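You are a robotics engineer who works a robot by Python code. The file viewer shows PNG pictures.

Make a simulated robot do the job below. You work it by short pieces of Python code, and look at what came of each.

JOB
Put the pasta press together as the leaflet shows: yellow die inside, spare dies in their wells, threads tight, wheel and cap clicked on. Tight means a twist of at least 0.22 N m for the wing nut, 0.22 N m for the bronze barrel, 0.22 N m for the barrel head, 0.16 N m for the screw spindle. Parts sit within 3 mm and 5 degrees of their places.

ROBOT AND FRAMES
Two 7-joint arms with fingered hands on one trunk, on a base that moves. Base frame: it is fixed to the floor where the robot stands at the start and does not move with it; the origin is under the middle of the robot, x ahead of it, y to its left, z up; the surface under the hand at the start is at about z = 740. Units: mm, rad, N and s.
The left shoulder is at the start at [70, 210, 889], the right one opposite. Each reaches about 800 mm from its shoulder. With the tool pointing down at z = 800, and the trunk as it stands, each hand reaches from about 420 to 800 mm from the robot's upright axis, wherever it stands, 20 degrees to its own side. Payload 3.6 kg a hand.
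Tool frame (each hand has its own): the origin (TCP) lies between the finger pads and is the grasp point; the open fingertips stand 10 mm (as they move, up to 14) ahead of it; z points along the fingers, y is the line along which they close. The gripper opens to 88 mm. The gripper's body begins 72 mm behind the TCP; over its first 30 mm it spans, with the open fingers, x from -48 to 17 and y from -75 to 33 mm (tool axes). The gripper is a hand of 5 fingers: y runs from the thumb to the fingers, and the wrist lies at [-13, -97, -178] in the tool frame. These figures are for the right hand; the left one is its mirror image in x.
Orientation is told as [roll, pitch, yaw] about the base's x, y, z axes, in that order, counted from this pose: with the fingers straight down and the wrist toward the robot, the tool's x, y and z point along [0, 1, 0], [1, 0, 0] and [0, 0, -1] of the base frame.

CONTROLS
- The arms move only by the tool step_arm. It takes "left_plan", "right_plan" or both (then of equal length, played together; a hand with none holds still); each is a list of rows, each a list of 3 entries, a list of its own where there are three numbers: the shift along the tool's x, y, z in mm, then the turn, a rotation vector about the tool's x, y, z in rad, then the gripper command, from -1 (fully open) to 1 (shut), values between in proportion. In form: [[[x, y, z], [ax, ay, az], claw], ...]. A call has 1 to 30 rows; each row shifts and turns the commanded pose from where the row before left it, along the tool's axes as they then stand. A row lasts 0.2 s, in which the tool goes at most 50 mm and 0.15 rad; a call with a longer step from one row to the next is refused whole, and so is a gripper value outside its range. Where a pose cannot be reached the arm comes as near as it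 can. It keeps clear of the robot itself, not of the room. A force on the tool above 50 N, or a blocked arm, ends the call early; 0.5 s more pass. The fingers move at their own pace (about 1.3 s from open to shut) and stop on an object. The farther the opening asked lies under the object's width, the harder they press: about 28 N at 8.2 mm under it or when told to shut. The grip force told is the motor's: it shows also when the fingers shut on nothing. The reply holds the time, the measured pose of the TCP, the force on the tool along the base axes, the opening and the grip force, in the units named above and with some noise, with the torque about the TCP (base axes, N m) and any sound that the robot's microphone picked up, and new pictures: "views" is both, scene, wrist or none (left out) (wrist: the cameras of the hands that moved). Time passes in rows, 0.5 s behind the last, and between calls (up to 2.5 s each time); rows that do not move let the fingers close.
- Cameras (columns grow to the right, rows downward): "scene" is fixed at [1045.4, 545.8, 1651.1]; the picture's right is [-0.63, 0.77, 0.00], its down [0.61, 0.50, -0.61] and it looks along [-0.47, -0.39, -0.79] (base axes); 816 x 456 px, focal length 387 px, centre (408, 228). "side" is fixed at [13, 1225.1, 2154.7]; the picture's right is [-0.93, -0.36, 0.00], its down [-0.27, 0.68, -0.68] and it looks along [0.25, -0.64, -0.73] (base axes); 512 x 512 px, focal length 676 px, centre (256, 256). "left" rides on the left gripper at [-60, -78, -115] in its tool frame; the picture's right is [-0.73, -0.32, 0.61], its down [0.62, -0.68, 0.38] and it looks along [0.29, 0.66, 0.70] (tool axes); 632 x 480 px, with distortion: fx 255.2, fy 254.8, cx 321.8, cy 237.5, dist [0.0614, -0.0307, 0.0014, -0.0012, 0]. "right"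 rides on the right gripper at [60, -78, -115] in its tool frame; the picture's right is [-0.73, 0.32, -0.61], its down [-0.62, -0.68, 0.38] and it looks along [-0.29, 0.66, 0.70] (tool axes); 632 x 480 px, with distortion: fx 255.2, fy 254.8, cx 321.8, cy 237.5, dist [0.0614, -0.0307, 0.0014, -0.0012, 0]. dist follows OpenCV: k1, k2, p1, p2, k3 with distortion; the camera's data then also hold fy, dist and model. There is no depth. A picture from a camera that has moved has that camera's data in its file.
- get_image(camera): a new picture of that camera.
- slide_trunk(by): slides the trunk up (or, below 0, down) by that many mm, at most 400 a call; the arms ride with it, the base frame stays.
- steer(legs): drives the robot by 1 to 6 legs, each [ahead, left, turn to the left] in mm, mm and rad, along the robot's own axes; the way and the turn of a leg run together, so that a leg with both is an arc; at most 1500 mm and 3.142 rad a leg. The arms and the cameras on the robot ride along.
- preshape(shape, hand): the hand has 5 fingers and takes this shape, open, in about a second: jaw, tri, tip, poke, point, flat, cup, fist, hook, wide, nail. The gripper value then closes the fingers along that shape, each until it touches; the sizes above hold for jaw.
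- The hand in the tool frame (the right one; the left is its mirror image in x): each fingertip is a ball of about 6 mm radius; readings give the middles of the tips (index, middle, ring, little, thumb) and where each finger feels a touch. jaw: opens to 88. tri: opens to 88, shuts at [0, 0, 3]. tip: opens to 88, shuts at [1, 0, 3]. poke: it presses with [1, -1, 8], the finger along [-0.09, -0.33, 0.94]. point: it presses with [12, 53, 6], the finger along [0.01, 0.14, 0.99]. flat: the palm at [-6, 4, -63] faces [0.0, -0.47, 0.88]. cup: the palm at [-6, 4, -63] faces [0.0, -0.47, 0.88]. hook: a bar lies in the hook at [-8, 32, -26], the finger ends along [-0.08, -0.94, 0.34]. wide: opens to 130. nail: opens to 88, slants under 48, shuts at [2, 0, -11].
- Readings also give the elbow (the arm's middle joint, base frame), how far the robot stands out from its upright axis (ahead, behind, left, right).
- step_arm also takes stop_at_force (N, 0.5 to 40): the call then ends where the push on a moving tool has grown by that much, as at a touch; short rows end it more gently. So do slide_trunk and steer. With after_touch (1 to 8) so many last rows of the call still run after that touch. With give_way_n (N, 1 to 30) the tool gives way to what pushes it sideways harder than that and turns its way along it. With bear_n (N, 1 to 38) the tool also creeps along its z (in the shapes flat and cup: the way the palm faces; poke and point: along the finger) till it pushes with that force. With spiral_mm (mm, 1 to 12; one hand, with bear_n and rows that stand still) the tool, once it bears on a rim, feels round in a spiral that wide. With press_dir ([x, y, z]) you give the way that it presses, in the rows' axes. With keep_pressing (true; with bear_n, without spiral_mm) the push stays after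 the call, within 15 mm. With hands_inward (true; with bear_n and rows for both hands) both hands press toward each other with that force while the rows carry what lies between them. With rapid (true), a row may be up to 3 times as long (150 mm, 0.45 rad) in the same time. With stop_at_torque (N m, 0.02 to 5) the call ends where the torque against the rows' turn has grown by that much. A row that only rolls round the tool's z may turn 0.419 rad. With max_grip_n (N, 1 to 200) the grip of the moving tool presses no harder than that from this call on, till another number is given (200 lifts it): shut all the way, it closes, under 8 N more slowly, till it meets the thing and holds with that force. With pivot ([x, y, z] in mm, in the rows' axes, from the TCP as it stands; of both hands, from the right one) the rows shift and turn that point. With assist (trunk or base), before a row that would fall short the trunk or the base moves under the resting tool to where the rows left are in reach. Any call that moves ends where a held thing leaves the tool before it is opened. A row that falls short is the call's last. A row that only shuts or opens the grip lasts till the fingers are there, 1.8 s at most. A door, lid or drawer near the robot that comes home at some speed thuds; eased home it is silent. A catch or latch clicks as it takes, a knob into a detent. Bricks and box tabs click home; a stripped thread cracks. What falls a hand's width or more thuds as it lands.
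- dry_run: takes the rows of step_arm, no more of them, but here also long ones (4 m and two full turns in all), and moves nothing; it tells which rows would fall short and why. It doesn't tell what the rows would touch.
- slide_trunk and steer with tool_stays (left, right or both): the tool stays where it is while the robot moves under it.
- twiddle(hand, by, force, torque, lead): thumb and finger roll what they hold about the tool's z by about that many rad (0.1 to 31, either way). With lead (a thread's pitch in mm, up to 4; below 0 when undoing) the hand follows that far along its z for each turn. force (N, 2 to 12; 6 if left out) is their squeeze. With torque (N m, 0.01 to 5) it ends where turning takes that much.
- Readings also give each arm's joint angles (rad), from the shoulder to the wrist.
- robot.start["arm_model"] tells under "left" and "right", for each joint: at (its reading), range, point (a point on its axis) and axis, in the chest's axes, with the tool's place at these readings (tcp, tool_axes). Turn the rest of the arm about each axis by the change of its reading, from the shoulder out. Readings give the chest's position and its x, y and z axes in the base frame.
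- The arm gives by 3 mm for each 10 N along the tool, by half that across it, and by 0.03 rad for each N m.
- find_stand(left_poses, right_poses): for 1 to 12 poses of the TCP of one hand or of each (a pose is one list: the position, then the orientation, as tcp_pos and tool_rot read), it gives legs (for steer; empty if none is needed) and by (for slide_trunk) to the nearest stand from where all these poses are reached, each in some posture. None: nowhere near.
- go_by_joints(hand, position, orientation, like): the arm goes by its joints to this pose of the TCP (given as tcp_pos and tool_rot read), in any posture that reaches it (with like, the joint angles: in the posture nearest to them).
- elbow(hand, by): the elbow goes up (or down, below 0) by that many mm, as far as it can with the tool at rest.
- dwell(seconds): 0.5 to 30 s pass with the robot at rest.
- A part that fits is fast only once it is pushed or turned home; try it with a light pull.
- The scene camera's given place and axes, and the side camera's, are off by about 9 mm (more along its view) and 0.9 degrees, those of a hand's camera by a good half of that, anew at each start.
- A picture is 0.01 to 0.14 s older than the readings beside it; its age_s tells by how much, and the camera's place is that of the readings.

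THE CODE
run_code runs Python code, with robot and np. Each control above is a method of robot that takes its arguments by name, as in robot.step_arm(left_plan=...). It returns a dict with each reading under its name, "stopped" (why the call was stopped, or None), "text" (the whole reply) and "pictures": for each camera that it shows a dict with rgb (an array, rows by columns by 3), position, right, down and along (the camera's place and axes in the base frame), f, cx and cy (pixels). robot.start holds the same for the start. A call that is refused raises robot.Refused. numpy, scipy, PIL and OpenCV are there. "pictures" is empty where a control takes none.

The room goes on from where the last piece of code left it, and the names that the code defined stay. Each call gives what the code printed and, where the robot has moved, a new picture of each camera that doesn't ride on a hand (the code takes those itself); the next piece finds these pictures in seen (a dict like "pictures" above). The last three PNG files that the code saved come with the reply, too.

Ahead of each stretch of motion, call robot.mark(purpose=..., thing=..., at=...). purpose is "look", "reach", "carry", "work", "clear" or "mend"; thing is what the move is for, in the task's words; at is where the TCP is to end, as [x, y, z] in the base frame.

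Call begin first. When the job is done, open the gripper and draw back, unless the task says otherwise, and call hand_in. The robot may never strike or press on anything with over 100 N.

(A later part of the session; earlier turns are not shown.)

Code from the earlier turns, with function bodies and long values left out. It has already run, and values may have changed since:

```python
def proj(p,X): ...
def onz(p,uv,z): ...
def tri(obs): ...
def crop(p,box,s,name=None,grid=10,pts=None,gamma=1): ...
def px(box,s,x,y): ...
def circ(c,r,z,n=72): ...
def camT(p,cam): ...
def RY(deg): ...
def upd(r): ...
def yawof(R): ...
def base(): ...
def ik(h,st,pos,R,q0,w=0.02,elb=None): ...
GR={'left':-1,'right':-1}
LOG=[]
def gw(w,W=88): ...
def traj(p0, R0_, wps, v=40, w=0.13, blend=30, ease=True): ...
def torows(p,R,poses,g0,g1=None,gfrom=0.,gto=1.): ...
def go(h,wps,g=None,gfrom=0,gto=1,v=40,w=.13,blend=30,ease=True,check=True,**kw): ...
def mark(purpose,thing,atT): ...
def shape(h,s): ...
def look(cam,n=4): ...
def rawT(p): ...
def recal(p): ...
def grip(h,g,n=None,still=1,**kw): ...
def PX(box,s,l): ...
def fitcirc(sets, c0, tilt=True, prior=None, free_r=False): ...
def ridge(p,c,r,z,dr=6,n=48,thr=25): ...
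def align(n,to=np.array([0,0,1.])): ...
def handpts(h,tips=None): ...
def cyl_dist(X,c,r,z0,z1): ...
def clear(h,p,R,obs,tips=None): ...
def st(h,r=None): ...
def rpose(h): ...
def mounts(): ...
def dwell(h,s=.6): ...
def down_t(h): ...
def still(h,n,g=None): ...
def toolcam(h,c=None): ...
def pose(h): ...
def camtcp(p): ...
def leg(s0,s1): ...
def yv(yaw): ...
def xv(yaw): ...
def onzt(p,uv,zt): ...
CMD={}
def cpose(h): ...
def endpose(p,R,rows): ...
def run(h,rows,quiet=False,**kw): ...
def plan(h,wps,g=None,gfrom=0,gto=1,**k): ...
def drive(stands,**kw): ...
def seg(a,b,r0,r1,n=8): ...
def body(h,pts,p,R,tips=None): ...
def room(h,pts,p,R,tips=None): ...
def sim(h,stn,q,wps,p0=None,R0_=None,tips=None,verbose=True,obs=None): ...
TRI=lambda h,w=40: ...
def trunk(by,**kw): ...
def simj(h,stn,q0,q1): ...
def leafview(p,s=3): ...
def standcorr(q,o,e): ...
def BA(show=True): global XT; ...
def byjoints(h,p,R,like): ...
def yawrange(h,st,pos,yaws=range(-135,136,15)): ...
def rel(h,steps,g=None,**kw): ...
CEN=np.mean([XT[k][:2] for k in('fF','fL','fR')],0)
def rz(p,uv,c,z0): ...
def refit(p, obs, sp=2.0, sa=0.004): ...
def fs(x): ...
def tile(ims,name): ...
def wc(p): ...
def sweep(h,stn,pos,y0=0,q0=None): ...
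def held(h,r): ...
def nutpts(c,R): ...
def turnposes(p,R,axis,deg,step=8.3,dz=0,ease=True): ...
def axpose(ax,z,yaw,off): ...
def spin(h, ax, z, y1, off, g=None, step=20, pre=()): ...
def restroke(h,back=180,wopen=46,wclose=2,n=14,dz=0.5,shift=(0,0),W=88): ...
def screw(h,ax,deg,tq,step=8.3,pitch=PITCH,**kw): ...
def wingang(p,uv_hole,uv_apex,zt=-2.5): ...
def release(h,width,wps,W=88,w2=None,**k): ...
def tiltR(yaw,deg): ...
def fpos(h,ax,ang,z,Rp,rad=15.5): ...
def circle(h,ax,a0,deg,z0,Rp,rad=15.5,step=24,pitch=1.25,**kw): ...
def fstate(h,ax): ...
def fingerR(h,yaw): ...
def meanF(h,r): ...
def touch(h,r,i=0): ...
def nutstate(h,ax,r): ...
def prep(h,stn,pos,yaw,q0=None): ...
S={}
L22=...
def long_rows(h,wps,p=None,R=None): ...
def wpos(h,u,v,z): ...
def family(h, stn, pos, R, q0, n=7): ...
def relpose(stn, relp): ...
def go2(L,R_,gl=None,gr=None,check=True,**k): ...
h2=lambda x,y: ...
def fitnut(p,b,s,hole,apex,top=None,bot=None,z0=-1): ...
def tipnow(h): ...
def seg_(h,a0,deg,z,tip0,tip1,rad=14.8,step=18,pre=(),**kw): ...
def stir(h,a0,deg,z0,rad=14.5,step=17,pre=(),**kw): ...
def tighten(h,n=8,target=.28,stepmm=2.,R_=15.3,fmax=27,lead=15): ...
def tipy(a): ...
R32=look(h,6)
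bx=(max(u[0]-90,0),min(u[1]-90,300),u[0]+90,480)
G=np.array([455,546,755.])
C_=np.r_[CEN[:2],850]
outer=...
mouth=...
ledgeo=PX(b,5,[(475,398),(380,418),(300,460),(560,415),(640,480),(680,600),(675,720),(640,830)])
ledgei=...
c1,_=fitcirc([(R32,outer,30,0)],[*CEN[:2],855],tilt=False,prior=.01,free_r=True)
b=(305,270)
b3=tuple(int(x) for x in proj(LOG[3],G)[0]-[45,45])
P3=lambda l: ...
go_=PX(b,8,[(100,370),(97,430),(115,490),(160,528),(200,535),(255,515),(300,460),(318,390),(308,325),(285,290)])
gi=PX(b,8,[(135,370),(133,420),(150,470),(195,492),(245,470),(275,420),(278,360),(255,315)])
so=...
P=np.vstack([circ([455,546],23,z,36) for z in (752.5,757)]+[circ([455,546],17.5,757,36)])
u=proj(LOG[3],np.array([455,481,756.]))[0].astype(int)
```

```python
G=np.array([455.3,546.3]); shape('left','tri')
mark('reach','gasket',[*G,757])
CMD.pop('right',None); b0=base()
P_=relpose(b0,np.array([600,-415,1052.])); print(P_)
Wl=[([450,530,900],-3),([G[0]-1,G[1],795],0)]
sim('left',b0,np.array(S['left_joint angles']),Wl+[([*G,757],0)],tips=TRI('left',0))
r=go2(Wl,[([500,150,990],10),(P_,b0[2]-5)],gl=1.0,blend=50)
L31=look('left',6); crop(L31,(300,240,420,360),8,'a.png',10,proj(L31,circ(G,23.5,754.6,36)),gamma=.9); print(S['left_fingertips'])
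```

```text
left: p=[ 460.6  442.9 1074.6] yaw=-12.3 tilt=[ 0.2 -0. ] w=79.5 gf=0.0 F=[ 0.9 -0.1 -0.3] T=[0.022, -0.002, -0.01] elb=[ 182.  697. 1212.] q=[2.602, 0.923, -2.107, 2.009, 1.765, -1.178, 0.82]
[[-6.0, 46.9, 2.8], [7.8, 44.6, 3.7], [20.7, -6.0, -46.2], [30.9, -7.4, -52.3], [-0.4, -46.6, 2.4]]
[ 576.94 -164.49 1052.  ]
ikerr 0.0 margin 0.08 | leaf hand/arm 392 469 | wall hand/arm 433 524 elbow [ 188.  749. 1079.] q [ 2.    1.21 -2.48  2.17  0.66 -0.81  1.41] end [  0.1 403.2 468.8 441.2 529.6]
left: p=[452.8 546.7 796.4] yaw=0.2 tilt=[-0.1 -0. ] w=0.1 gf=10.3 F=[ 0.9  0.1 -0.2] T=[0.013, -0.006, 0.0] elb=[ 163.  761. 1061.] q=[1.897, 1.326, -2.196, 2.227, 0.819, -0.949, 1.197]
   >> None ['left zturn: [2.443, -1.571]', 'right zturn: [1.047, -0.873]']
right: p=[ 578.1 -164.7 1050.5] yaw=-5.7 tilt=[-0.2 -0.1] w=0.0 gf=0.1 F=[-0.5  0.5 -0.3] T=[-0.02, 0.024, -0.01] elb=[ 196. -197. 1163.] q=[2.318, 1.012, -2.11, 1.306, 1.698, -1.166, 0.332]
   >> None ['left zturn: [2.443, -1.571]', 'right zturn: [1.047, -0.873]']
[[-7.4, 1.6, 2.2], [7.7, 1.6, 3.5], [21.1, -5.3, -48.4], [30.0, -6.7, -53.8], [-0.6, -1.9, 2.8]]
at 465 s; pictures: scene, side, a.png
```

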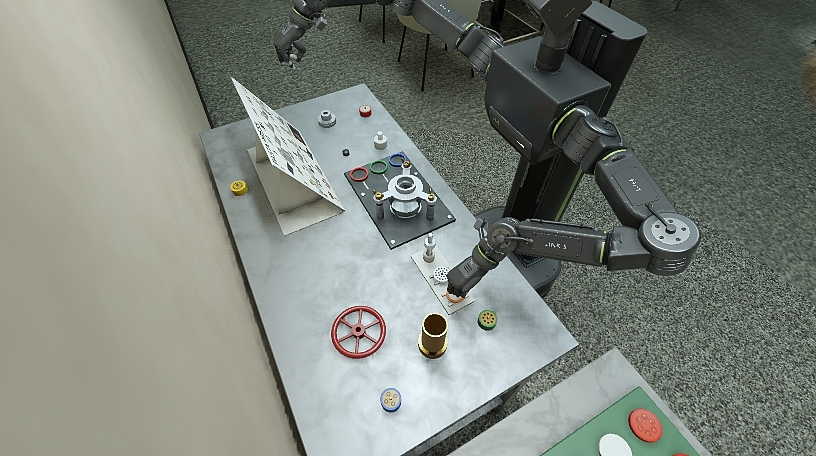

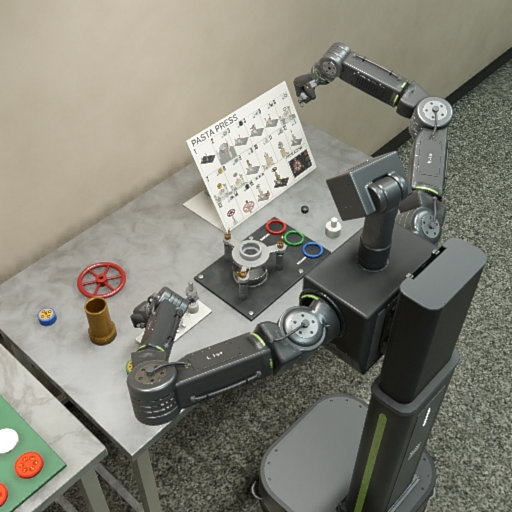

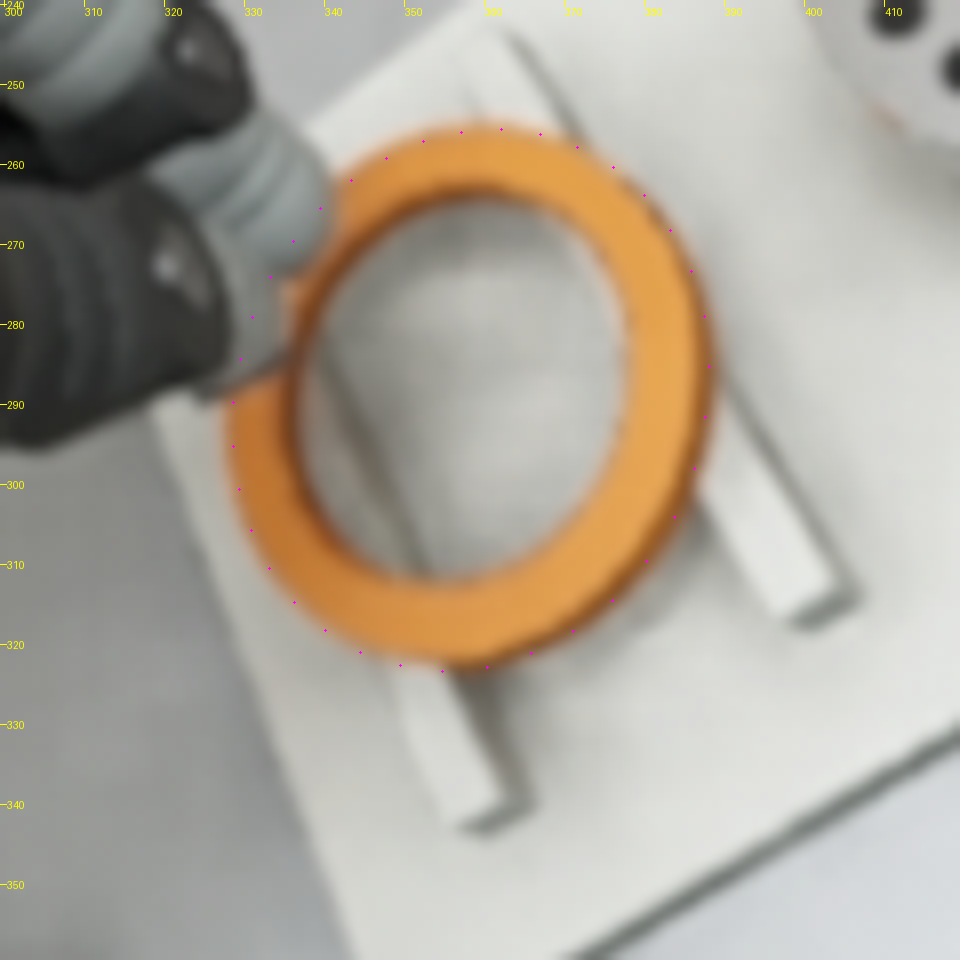

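```python
b=(300,240)
topo=PX(b,8,[(400,135),(480,120),(560,137),(630,185),(680,260),(697,360),(685,470),(630,570),(540,640),(440,660),(340,635),(265,560),(228,470),(226,410)])
topi=PX(b,8,[(478,183),(400,203),(325,275),(285,370),(285,470),(330,555),(440,586),(530,562),(600,490),(630,380),(615,270),(560,205)])
cg,_=fitcirc([(L31,topo,23.3,0),(L31,topi,17.3,0)],[*G,755],tilt=False,prior=.01,free_r=True)
print('inner wall foot',rz(L31,PX(b,8,[(478,200),(410,218),(345,275),(305,370),(303,450),(330,525)]),cg,752))
print('rails',onz(L31,PX(b,8,[(458,826),(505,795),(785,622),(833,588),(500,28),(440,665),(697,500)]),751.6).round(1))
print('rail foot',onz(L31,PX(b,8,[(485,835),(535,808),(808,632),(862,600)]),745.6).round(1))
print(camtcp(L31)[0],pose('left')[0])
```

```text
centre [456.05 546.42 755.  ] tilt deg [-0.  0.] dr [0.22 0.4 ] rms 0.28
inner wall foot (array([ 17.3, 752. ]), np.float64(0.18))
rails [[425.1 563.6 751.6]
 [425.2 558.8 751.6]
 [424.9 531.8 751.6]
 [425.1 527.3 751.6]
 [484.5 527.2 751.6]
 [436.8 559.4 751.6]
 [436.3 533.1 751.6]]
rail foot [[425.4 564.5 745.6]
 [425.1 559.4 745.6]
 [425.4 532.2 745.6]
 [425.3 527.2 745.6]]
[452.65 546.7  795.71] [452.82 546.67 796.36]
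at 465 s; pictures: none, as the robot has not moved
```

```python
t=np.array([455.3,545.8]); CMD.pop('left',None)
r=go('left',[([*t,775],0),([*t,765],0)],v=15,blend=8)
p,R=cpose('left')
r=run('left',torows(p,R,[(np.r_[t,z],R) for z in (762,759.5,758,756.8)],GR['left']),stop_at_force=3)
if not r['stopped']:
    r=grip('left',gw(15),still=2)
L32=look('left',6); crop(L32,(280,220,400,340),8,'a.png',10,gamma=.9); print(S['left_fingertips'])
```

```text
left: p=[456.8 545.2 764.9] yaw=0.2 tilt=[-0.1  0. ] w=0.1 gf=10.2 F=[-0.4 -0.1 -0.5] T=[-0.047, -0.018, 0.0] elb=[ 171.  753. 1047.] q=[1.724, 1.297, -2.117, 2.182, 0.716, -0.911, 1.253]
   >> None ['left zturn: [0.524, -1.92]']
left: p=[456.1 544.9 762.3] yaw=0.2 tilt=[-0.1 -0. ] w=0.1 gf=10.0 F=[ 0.1 -0.9  0.9] T=[-0.026, 0.011, 0.01] elb=[ 172.  759. 1044.] q=[1.714, 1.295, -2.114, 2.18, 0.707, -0.909, 1.258]
   >> stopped in row 3 (left hand): the force on the tool changed by as much as was asked; the commanded pose now lies on the row's line, as far along as the tool got ['left_touch: [-, [8.2, 13.9, 1.9], -, -, -]', 'left zturn: [0.524, -1.92]', "stopped in row 3 (left hand): the force on the tool changed by as much as was asked; the commanded pose now lies on the row's line, as far along as the tool got"]
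[[-7.4, 1.6, 2.2], [7.2, 0.5, 2.3], [21.4, -4.9, -55.9], [30.8, -5.0, -58.7], [-0.6, -1.9, 2.8]]
at 467 s; pictures: scene, side, a.png
```

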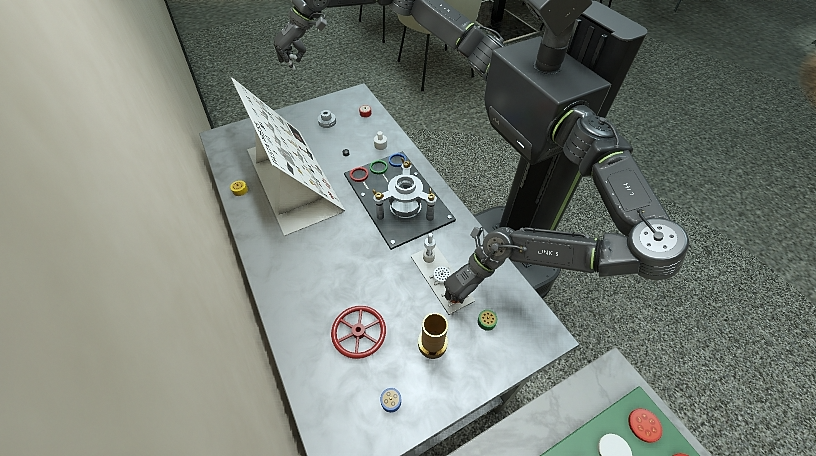

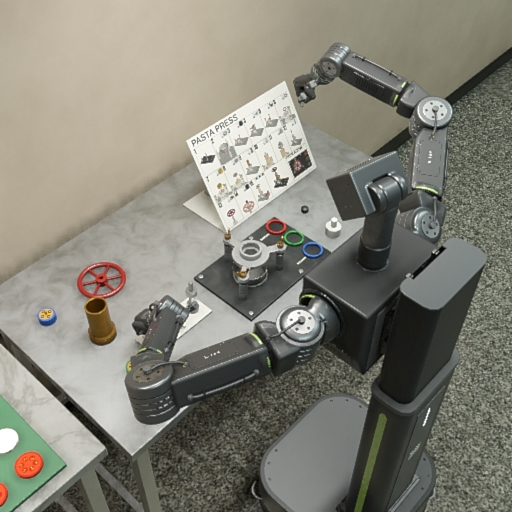

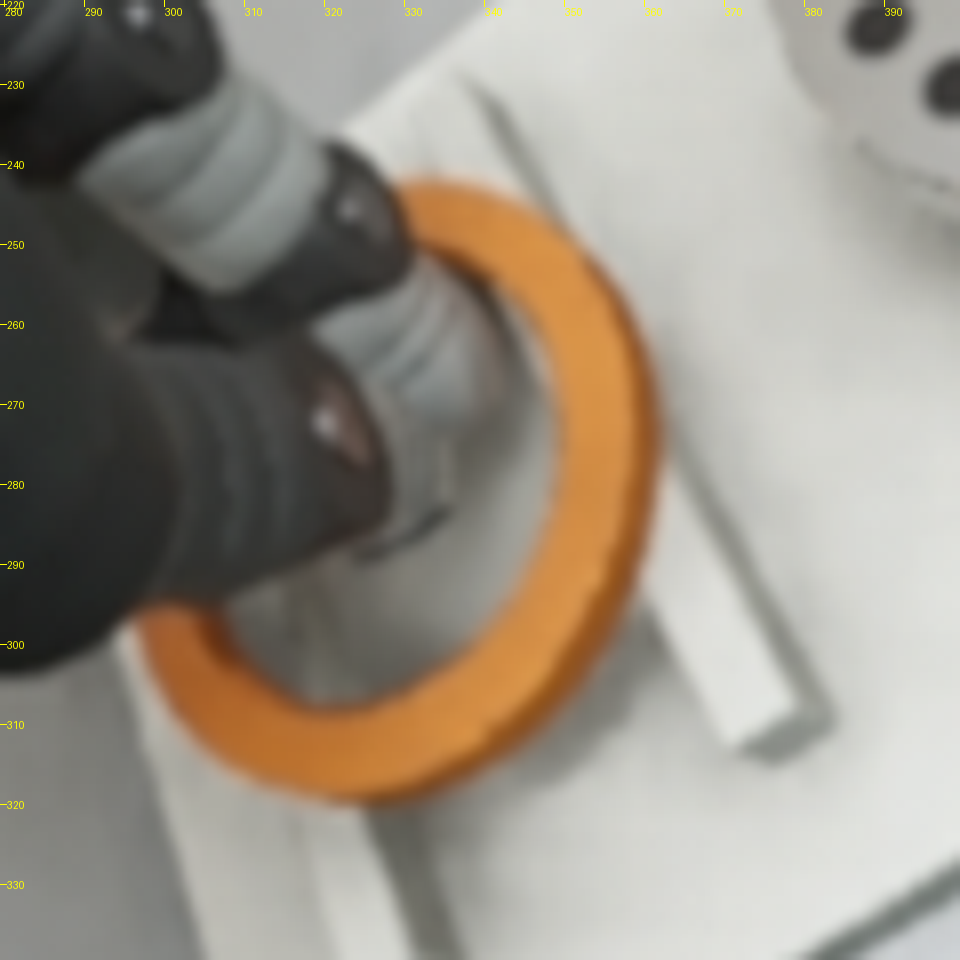

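```python
b=(280,220)
topo=PX(b,8,[(440,178),(510,197),(580,262),(625,350),(638,440),(620,560),(560,670),(470,755),(370,795),(280,795),(200,745),(150,670),(135,610)])
topi=PX(b,8,[(425,240),(490,275),(540,350),(562,440),(550,530),(510,610),(440,680),(340,712),(270,700),(215,655)])
cg,n=fitcirc([(L32,topo,23.5,0),(L32,topi,17.6,0)],[*G,755],tilt=True,prior=1)
print('rails',onz(L32,PX(b,8,[(733,745),(798,705),(463,70)]),751.6).round(1),camtcp(L32)[0])
```

```text
centre [457.23 548.1  755.43] tilt deg [-2.3  0.5] dr [0. 0.] rms 0.23
rails [[425.8 532.5 751.6]
 [425.6 527.4 751.6]
 [485.3 527.4 751.6]] [456.19 545.77 762.06]
at 467 s; pictures: none, as the robot has not moved
```

```python
mark('mend','gasket',[*G,757])
t=np.array([456.4,546.4]); CMD.pop('left',None); p,R=cpose('left'); g=gw(60)
rows=torows(p,R,[(np.r_[t,768],R),(np.r_[t,772],R)],GR['left'])+still('left',1,g)
r=run('left',rows,quiet=True)
p,R=cpose('left'); print(S['left_gripper_width'])
r=run('left',torows(p,R,[(np.r_[t,z],R) for z in (767,762,759,757.3,756.6)],g),stop_at_force=3)
if not r['stopped']:
    mark('reach','gasket',[*G,757])
    r=grip('left',gw(36),5,still=3)
L33=look('left',6); crop(L33,(270,200,400,340),7,'a.png',10,gamma=.9); print(S['left_fingertips'])
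```

```text
60.2
left: p=[457.2 546.  762.8] yaw=-0.3 tilt=[ 0. -0.] w=61.6 gf=0.1 F=[ 1.8 -0.   1.8] T=[-0.014, -0.102, 0.04] elb=[ 171.  757. 1045.] q=[1.707, 1.3, -2.101, 2.175, 0.712, -0.901, 1.239]
   >> stopped in row 5 (left hand): the force on the tool changed by as much as was asked; the commanded pose now lies on the row's line, as far along as the tool got ['left_touch: [[-8.1, 34.8, 7.5], [7.0, 33.0, 7.1], -, -, -]', 'left zturn: [0.524, -1.92]', "stopped in row 5 (left hand): the force on the tool changed by as much as was asked; the commanded pose now lies on the row's line, as far along as the tool got"]
[[-7.0, 35.2, 3.5], [6.7, 36.8, 3.8], [21.5, -6.3, -46.4], [29.7, -7.3, -51.5], [0.0, -38.2, 3.1]]
at 470 s; pictures: scene, side, a.png
```

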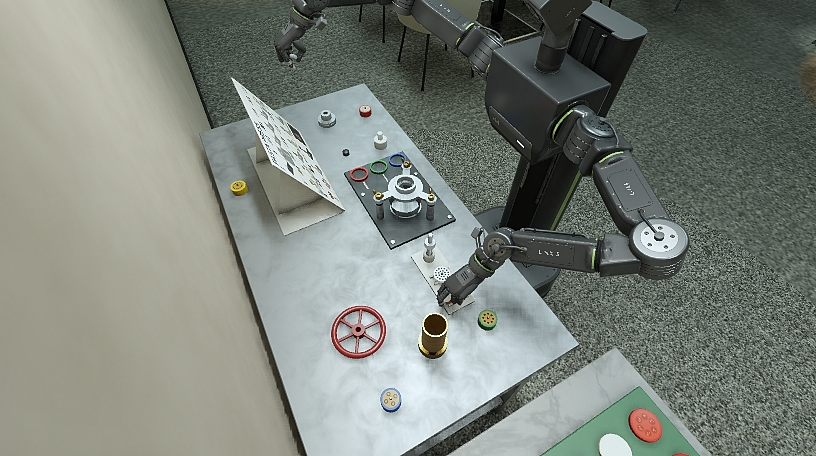

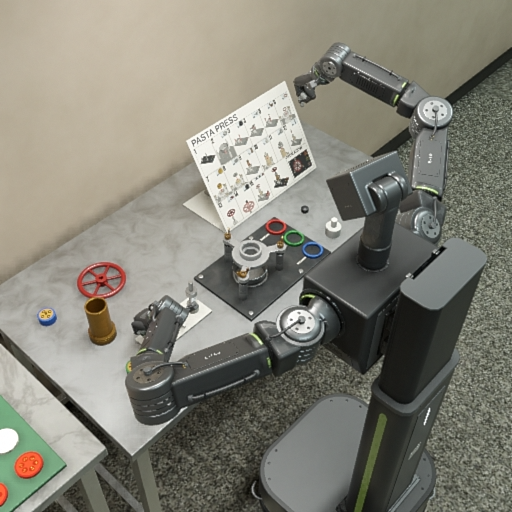

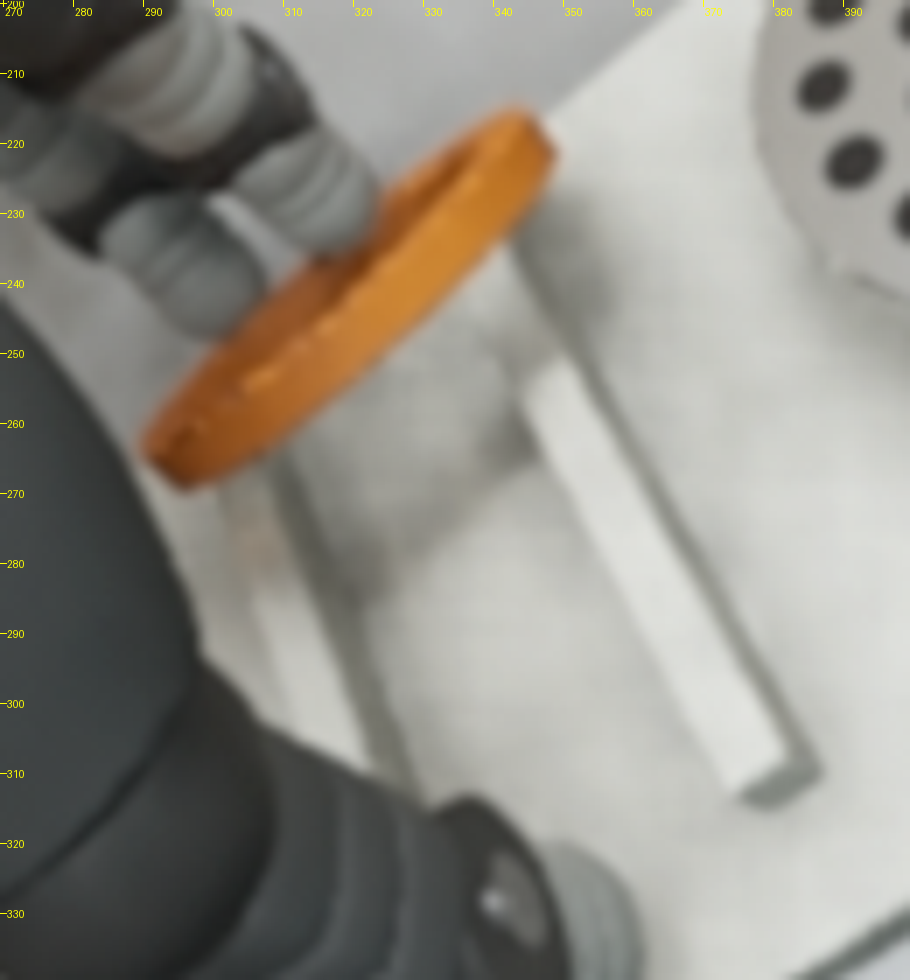

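```python
r=rel('left',[[0,0,z] for z in (1.5,3,4.5,6,7.5,9,11,14)])
L34=look('left',6); crop(L34,(280,190,410,320),7,'a.png',10,gamma=.9); print(S['left_fingertips'])
```

```text
left: p=[456.3 544.8 777.2] yaw=-0.3 tilt=[-0.1 -0. ] w=60.0 gf=0.0 F=[ 1.2 -1.1 -0.4] T=[-0.017, -0.039, 0.01] elb=[ 166.  759. 1049.] q=[1.735, 1.316, -2.082, 2.194, 0.763, -0.93, 1.204]
   >> None ['left zturn: [2.443, -1.745]']
[[-6.8, 35.9, 3.4], [7.5, 36.6, 2.6], [21.5, -6.3, -46.4], [29.7, -7.3, -51.5], [0.0, -38.2, 3.1]]
at 472 s; pictures: scene, side, a.png
```

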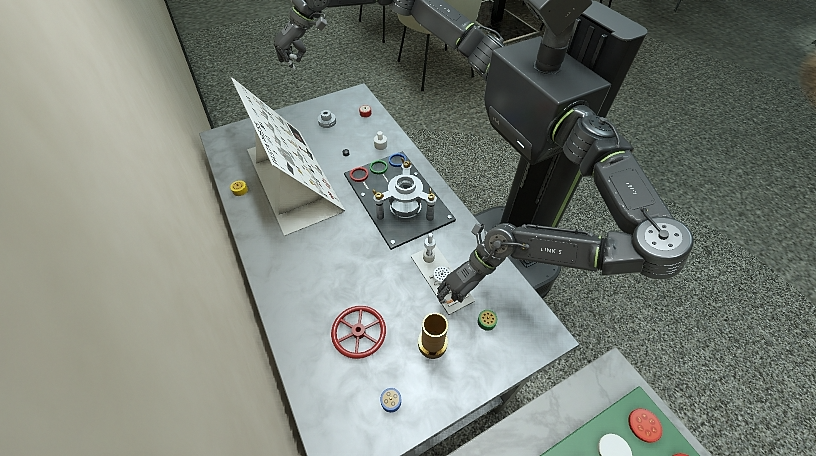

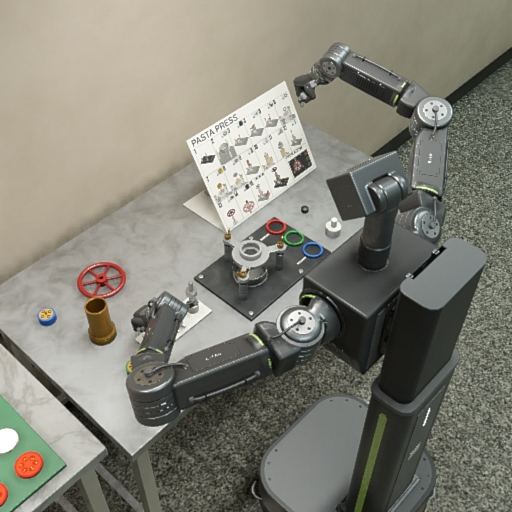

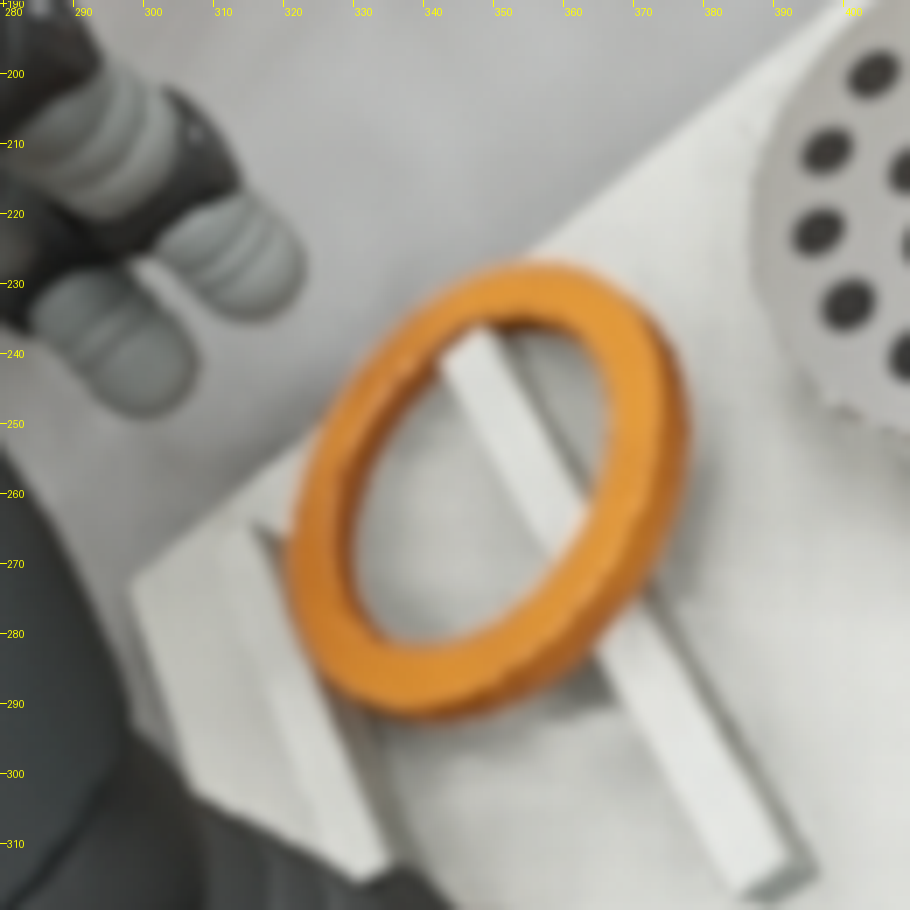

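```python
b=(280,190)
topo=PX(b,7,[(540,260),(600,277),(650,335),(666,410),(655,500),(610,590),(530,670),(440,712),(380,705),(320,660),(288,580),(300,490),(340,405),(400,330),(470,280)])
topi=PX(b,7,[(520,313),(575,333),(608,385),(608,450),(585,520),(535,590),(470,638),(415,647),(365,620),(338,560),(343,490),(375,415),(420,360),(470,325)])
bot=PX(b,7,[(690,430),(678,510),(640,595),(570,670),(490,715),(440,726)])
cg,n=fitcirc([(L34,topo,23.5,0),(L34,topi,17.6,0),(L34,bot,23.5,-3)],[472,538,752],tilt=True,prior=5)
print('rails',onz(L34,PX(b,7,[(738,893),(793,855),(442,365),(482,328),(360,880),(392,858),(250,522)]),751.6).round(1),camtcp(L34)[0])
Rg=align(np.array([0,0,1.]),n); ring=lambda r,z,k=36: circ([0,0],r,z,k)@Rg.T+cg
print('lowest',ring(23.5,-3)[ring(23.5,-3)[:,2].argmin()],'highest',ring(23.5,0)[ring(23.5,0)[:,2].argmax()])
crop(L34,(280,190,410,320),7,'a.png',10,proj(L34,np.vstack([ring(23.5,0),ring(17.6,0),ring(23.5,-3)])),gamma=.9)
```

```text
centre [473.47 535.77 751.78] tilt deg [9.3 4.6] dr [0. 0. 0.] rms 0.33
rails [[426.  531.7 751.6]
 [426.2 526.3 751.6]
 [486.3 532.5 751.6]
 [486.7 527.  751.6]
 [445.6 562.8 751.6]
 [445.5 558.9 751.6]
 [486.1 559.6 751.6]] [456.43 545.04 777.65]
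lowest [493.01 547.12 744.66] highest [453.46 524.19 755.95]
at 472 s; pictures: a.png
```

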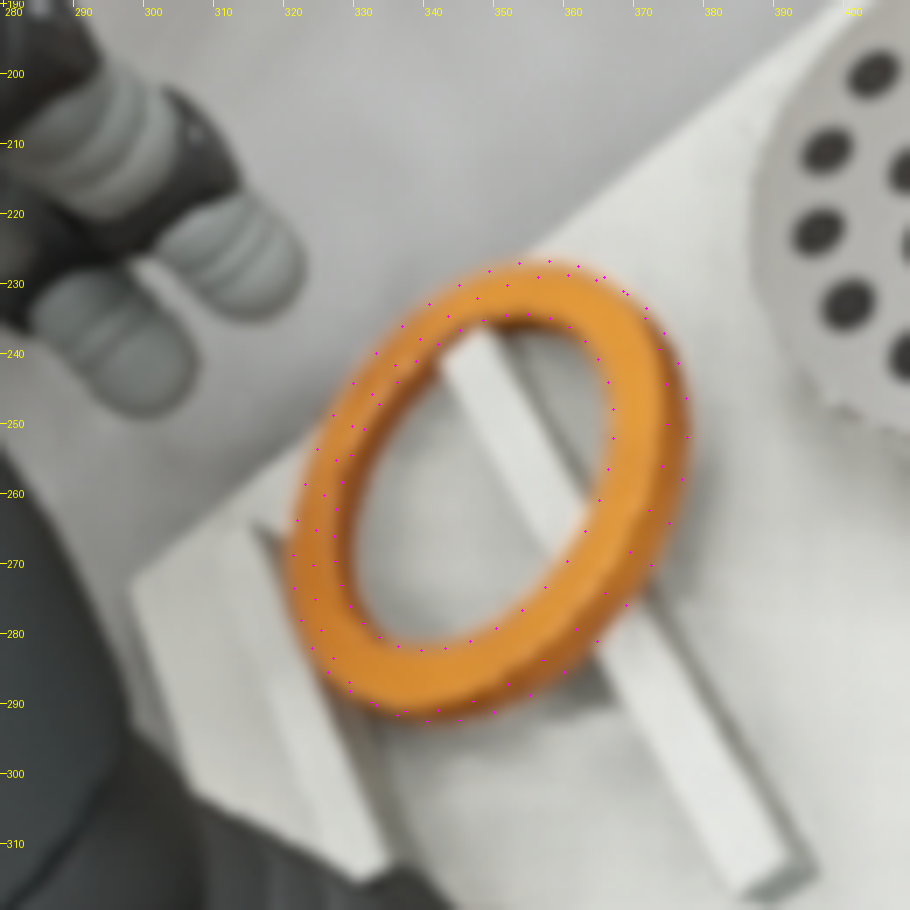

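```python
n=np.array([np.tan(np.radians(8.4)),np.tan(np.radians(4.3)),1]); n/=np.linalg.norm(n)
Rt=align(np.array([0,0,1.]),n)@RY(-2); pt=cg+n*3.7-.45*Rt[:,1]; print(pt)
for tp in ([-7.4,28.8,3.2],[7.4,28.8,3.2],[0,-29.5,3.2],[-7.4,36,3.4],[7.4,36,3.4]): print((pt+Rt@tp).round(1))
mark('mend','gasket',pt); CMD.pop('left',None)
r=go('left',[(pt+n*20,Rt),(pt+n*14,Rt)],v=12,w=.08,blend=4)
L35=look('left',4); crop(L35,(270,200,400,340),7,'a.png',10,proj(L35,np.vstack([ring(23.5,0),ring(17.6,0)])),gamma=.9); print(camtcp(L35)[0],pt+n*14)
```

```text
[473.57 536.06 755.49]
[501.4 527.3 748.8]
[501.8 542.  747.6]
[443.9 537.  756.6]
[508.5 527.  747.6]
[508.9 541.7 746.4]
left: p=[476.4 538.4 769.6] yaw=-2.1 tilt=[-8.  -4.1] w=60.0 gf=0.0 F=[-0.9 -0.   0.3] T=[0.017, -0.015, 0.0] elb=[ 194.  745. 1055.] q=[1.74, 1.215, -2.066, 2.014, 1.072, -0.86, 1.012]
   >> None ['left zturn: [1.92, -1.745]']
[476.13 538.58 769.52] [475.61 537.1  769.31]
at 474 s; pictures: scene, side, a.png
```

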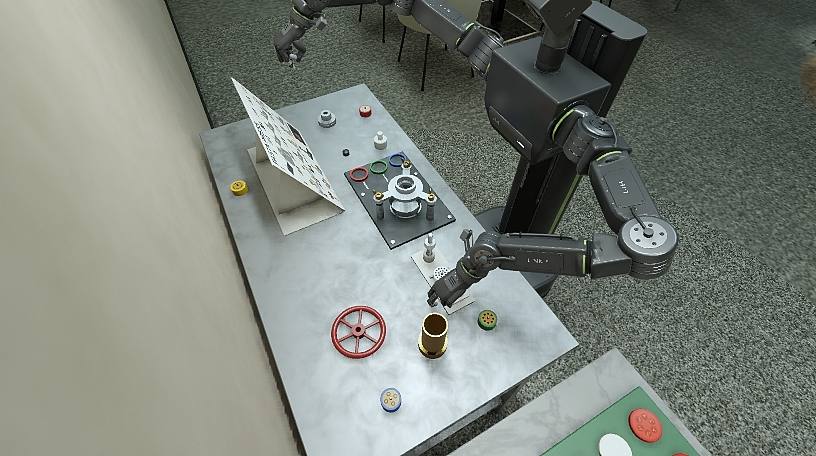

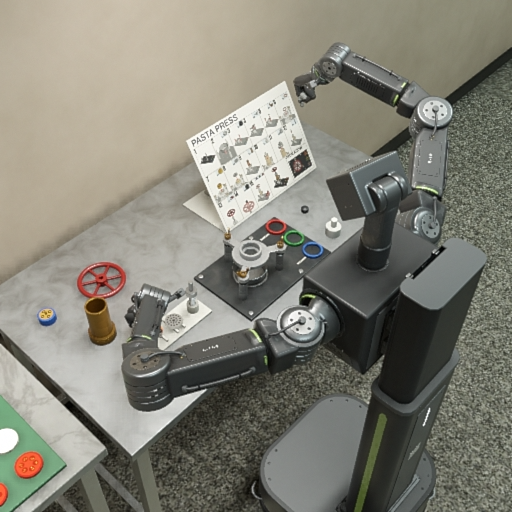

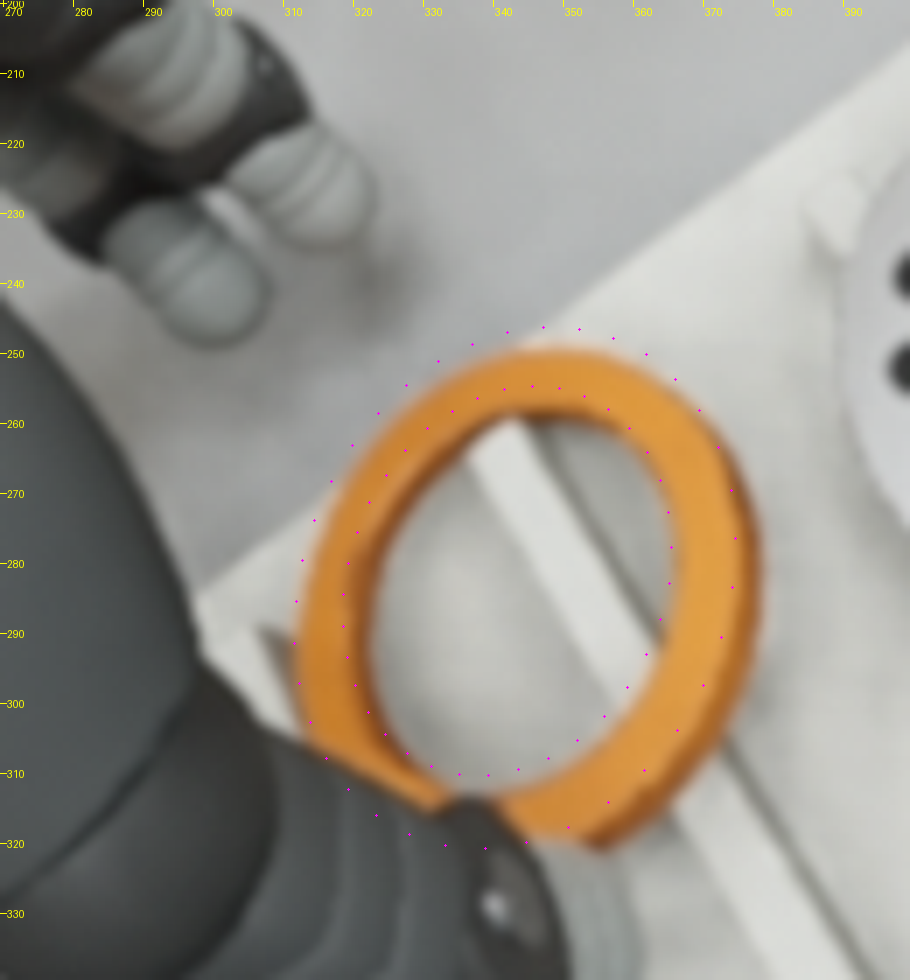

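```python
b=(270,200)
topo=PX(b,7,[(560,345),(640,365),(705,425),(742,520),(742,620),(715,710),(660,790),(590,835),(310,745),(295,670),(310,560),(355,470),(420,400),(490,360)])
topi=PX(b,7,[(550,408),(610,425),(660,480),(680,560),(668,640),(630,710),(560,775),(490,797),(400,775),(355,710),(345,640),(365,545),(420,465),(490,418)])
cg2,n2=fitcirc([(L35,topo,23.5,0),(L35,topi,17.6,0)],cg,tilt=True,prior=1.5)
cg3=cg2.copy()
pt=cg3+n*3.7-.45*Rt[:,1]; print(pt)
for tp in ([-7.4,28.8,3.2],[7.4,28.8,3.2],[0,-29.5,3.2]): print((pt+Rt@tp).round(1))
print('card edge',onz(L35,PX(b,7,[(195,597),(540,330),(900,50)]),745.6).round(1))
```

```text
centre [471.2  536.02 752.66] tilt deg [11.1  3. ] dr [0. 0.] rms 0.19
[471.3  536.31 756.38]
[499.1 527.5 749.7]
[499.5 542.3 748.5]
[441.7 537.3 757.4]
card edge [[493.7 567.  745.6]
 [493.9 521.9 745.6]
 [494.3 479.8 745.6]]
at 474 s; pictures: none, as the robot has not moved
```

```python
n=np.array([np.tan(np.radians(9.7)),np.tan(np.radians(3.6)),1]); n/=np.linalg.norm(n)
Rt=align(np.array([0,0,1.]),n)@RY(-2); pt=np.array([471.5,536.0,752.3])+n*3.5-.45*Rt[:,1]
CMD.pop('left',None); p,R=cpose('left')
r=run('left',torows(p,R,[(pt+n*z,Rt) for z in (12,9,6,3.5,1.5,0)],GR['left']),stop_at_force=3)
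if not r['stopped']:
    r=grip('left',gw(36),5,still=4)
L36=look('left',6); crop(L36,(270,200,400,340),7,'a.png',10,gamma=.9); print(S['left_fingertips'])
```

```text
left: p=[472.3 536.4 756.2] yaw=-2.5 tilt=[-9.7 -3.7] w=59.8 gf=0.0 F=[-0.3 -0.4  0.6] T=[-0.006, -0.067, 0.03] elb=[ 200.  748. 1052.] q=[1.712, 1.199, -2.07, 2.002, 1.075, -0.857, 1.009]
   >> stopped in row 6 (left hand): the force on the tool changed by as much as was asked; the commanded pose now lies on the row's line, as far along as the tool got ['left_touch: [-, [10.4, 35.3, 10.4], -, -, -]', 'left zturn: [1.92, -1.745]', "stopped in row 6 (left hand): the force on the tool changed by as much as was asked; the commanded pose now lies on the row's line, as far along as the tool got"]
[[-6.8, 35.9, 3.4], [7.2, 36.5, 3.4], [21.5, -6.3, -46.4], [29.7, -7.3, -51.5], [0.0, -38.2, 3.1]]
at 476 s; pictures: scene, side, a.png
```

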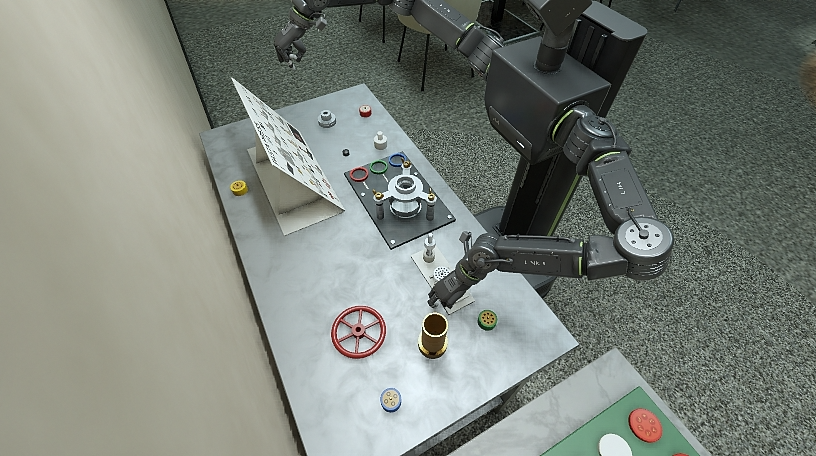

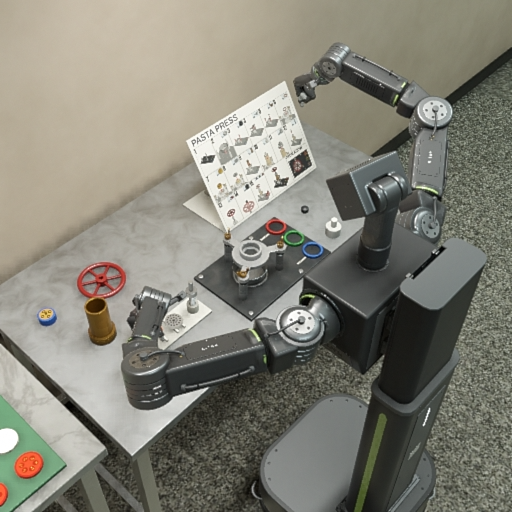

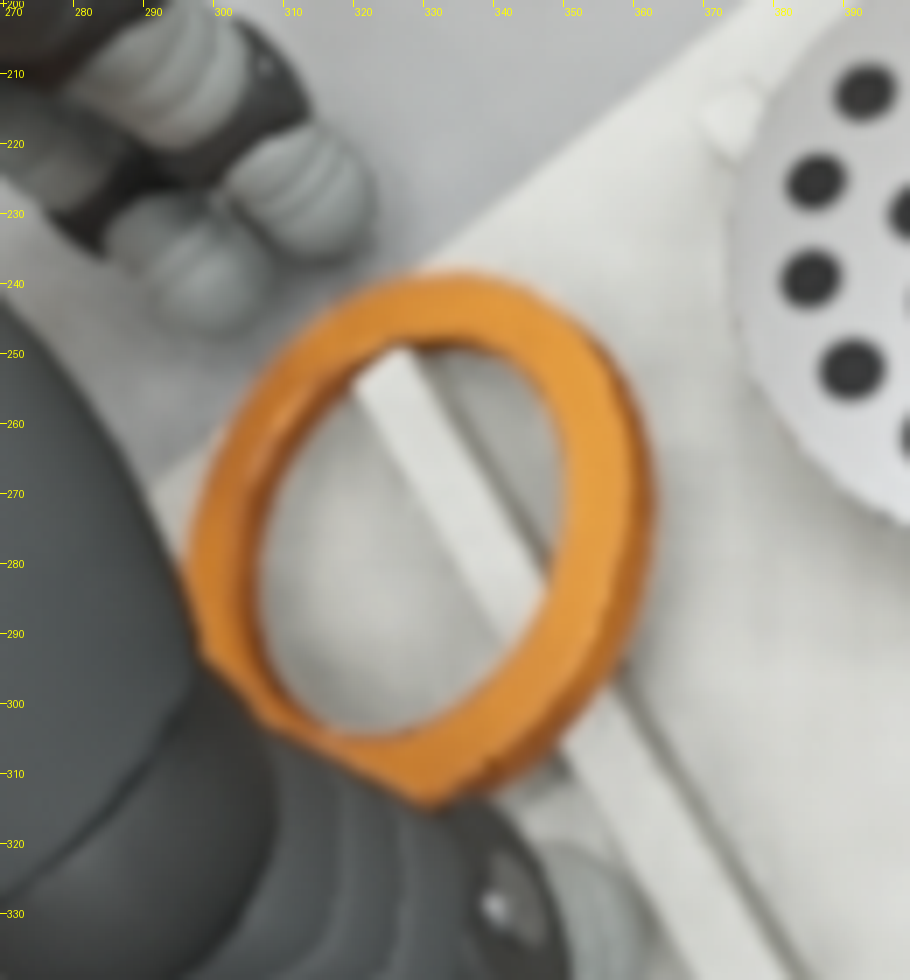

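```python
r=grip('left',gw(36),5,still=4)
if S['left_grasp_force']<3: r=dwell('left',.6)
L36=look('left',6); crop(L36,(270,200,400,340),7,'a.png',10,gamma=.9); print(S['left_fingertips'])
```

```text
left: p=[472.6 536.1 756. ] yaw=-2.6 tilt=[-9.6 -3.8] w=40.6 gf=5.3 F=[ 1.9 -0.1  0.5] T=[0.009, 0.004, -0.04] elb=[ 200.  748. 1052.] q=[1.712, 1.199, -2.07, 2.002, 1.075, -0.857, 1.009]
   >> None ['left_mean force: [0.74, -0.25, -0.13]', 'left_touch: [[-6.6, 23.1, 3.2], [5.8, 21.9, 4.0], -, -, [-0.3, -21.4, 3.4]]', 'left zturn: [1.92, -1.745]']
   tips [[-7.2, 27.7, 3.2], [6.7, 25.8, 3.3], [21.7, -6.2, -52.4], [30.3, -7.0, -56.9], [-0.6, -26.7, 1.7]]
[[-7.2, 27.7, 3.2], [6.7, 25.8, 3.3], [21.7, -6.2, -52.4], [30.3, -7.0, -56.9], [-0.6, -26.7, 1.7]]
at 477 s; pictures: scene, side, a.png
```

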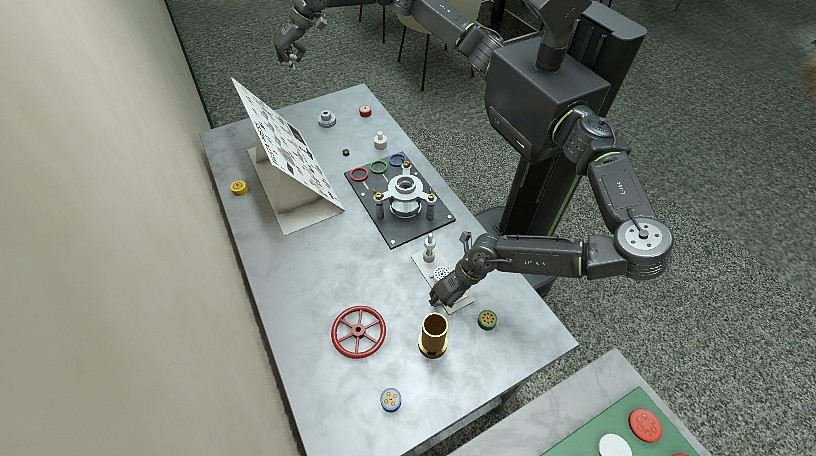

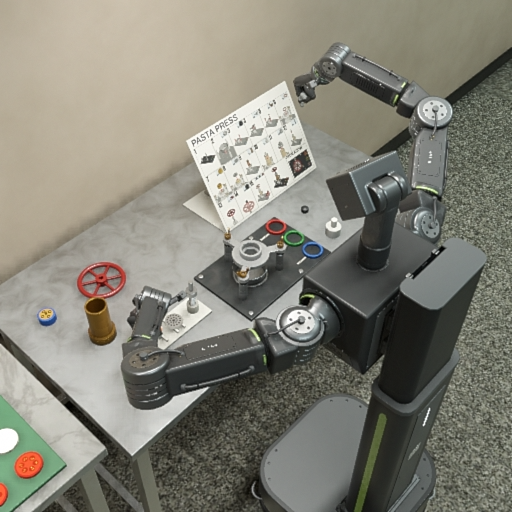

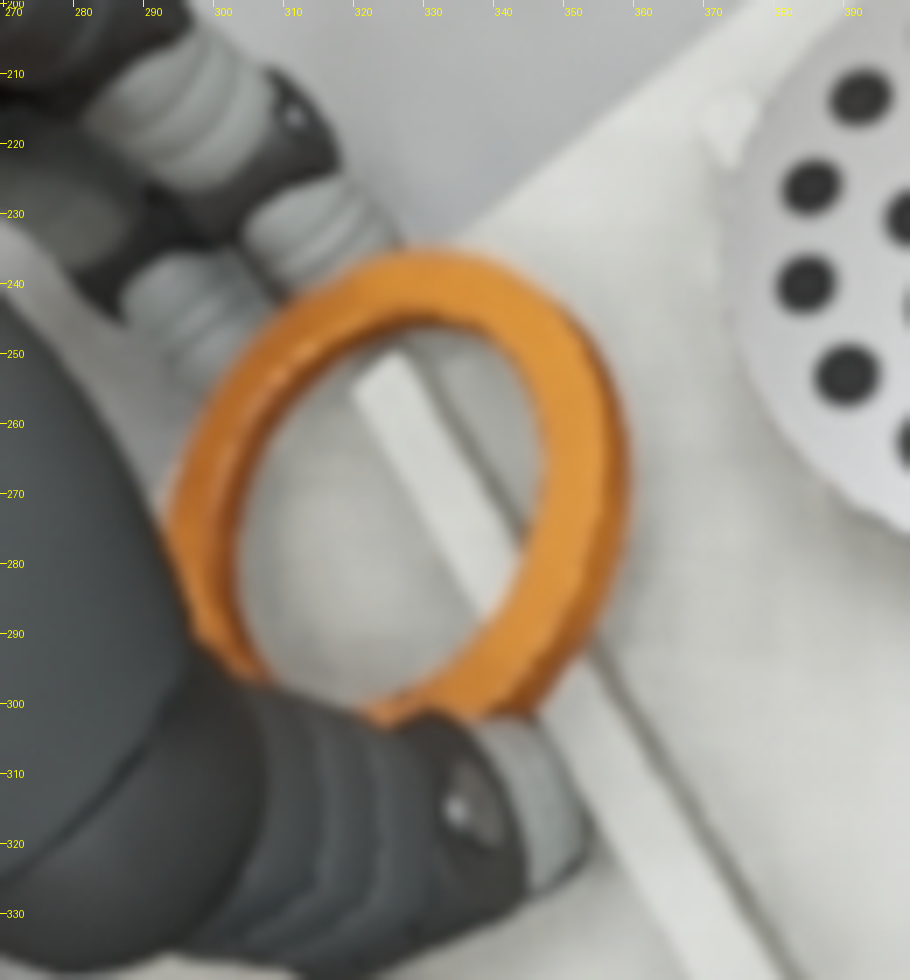

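```python
CC_=np.array([425.3,220.8])
mark('carry','gasket',[*CC_,864])
p,R=cpose('left')
r=go('left',[(p+n*22,R)],v=10)
if held('left',r):
    W=[([470,520,880],-5),([440,380,915],-18),([*CC_,905],-30),([*CC_,882],-30)]
    sim('left',base(),np.array(S['left_joint angles']),W,tips=TRI('left',42))
    r=go('left',W,blend=40)
L37=look('left',6); crop(L37,(270,200,420,350),7,'a.png',10,proj(L37,np.vstack([circ(CC_,30,855,36),circ(CC_,24.8,855,36)])),gamma=.9); print(S['left_fingertips'])
```

```text
left: p=[475.2 537.9 777.8] yaw=-2.6 tilt=[-9.8 -3.7] w=40.0 gf=4.8 F=[-0.3  0.7 -0.1] T=[0.026, -0.011, -0.01] elb=[ 193.  746. 1060.] q=[1.751, 1.211, -2.042, 2.007, 1.14, -0.901, 0.962]
   >> None ['left_touch: [[-7.0, 23.1, 2.9], [5.4, 21.7, 2.3], -, -, [-0.1, -22.6, 2.8]]', 'left zturn: [1.745, -1.571]']
ikerr 0.0 margin 0.22 | leaf hand/arm 196 354 | wall hand/arm 411 485 elbow [ 343.  566. 1122.] q [ 1.85  0.43 -1.81  2.11  1.08 -1.12  1.35] end [  0.3 196.2 353.8 456.1 532.1]
left: p=[426.8 219.4 881.8] yaw=-29.8 tilt=[-0.2  0.3] w=39.8 gf=4.6 F=[-0.2 -0.1 -0.2] T=[0.022, -0.002, -0.02] elb=[ 340.  562. 1122.] q=[1.868, 0.414, -1.81, 2.108, 1.1, -1.126, 1.356]
   >> None ['left_touch: [[-8.7, 21.9, 3.7], [5.5, 21.7, 3.5], -, -, [-0.9, -21.8, 2.2]]', 'left zturn: [2.269, -1.571]']
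[[-7.5, 26.3, 3.4], [7.8, 24.7, 2.2], [21.3, -5.2, -54.6], [31.7, -5.3, -58.4], [-0.6, -27.1, 1.9]]
at 482 s; pictures: scene, side, a.png
```

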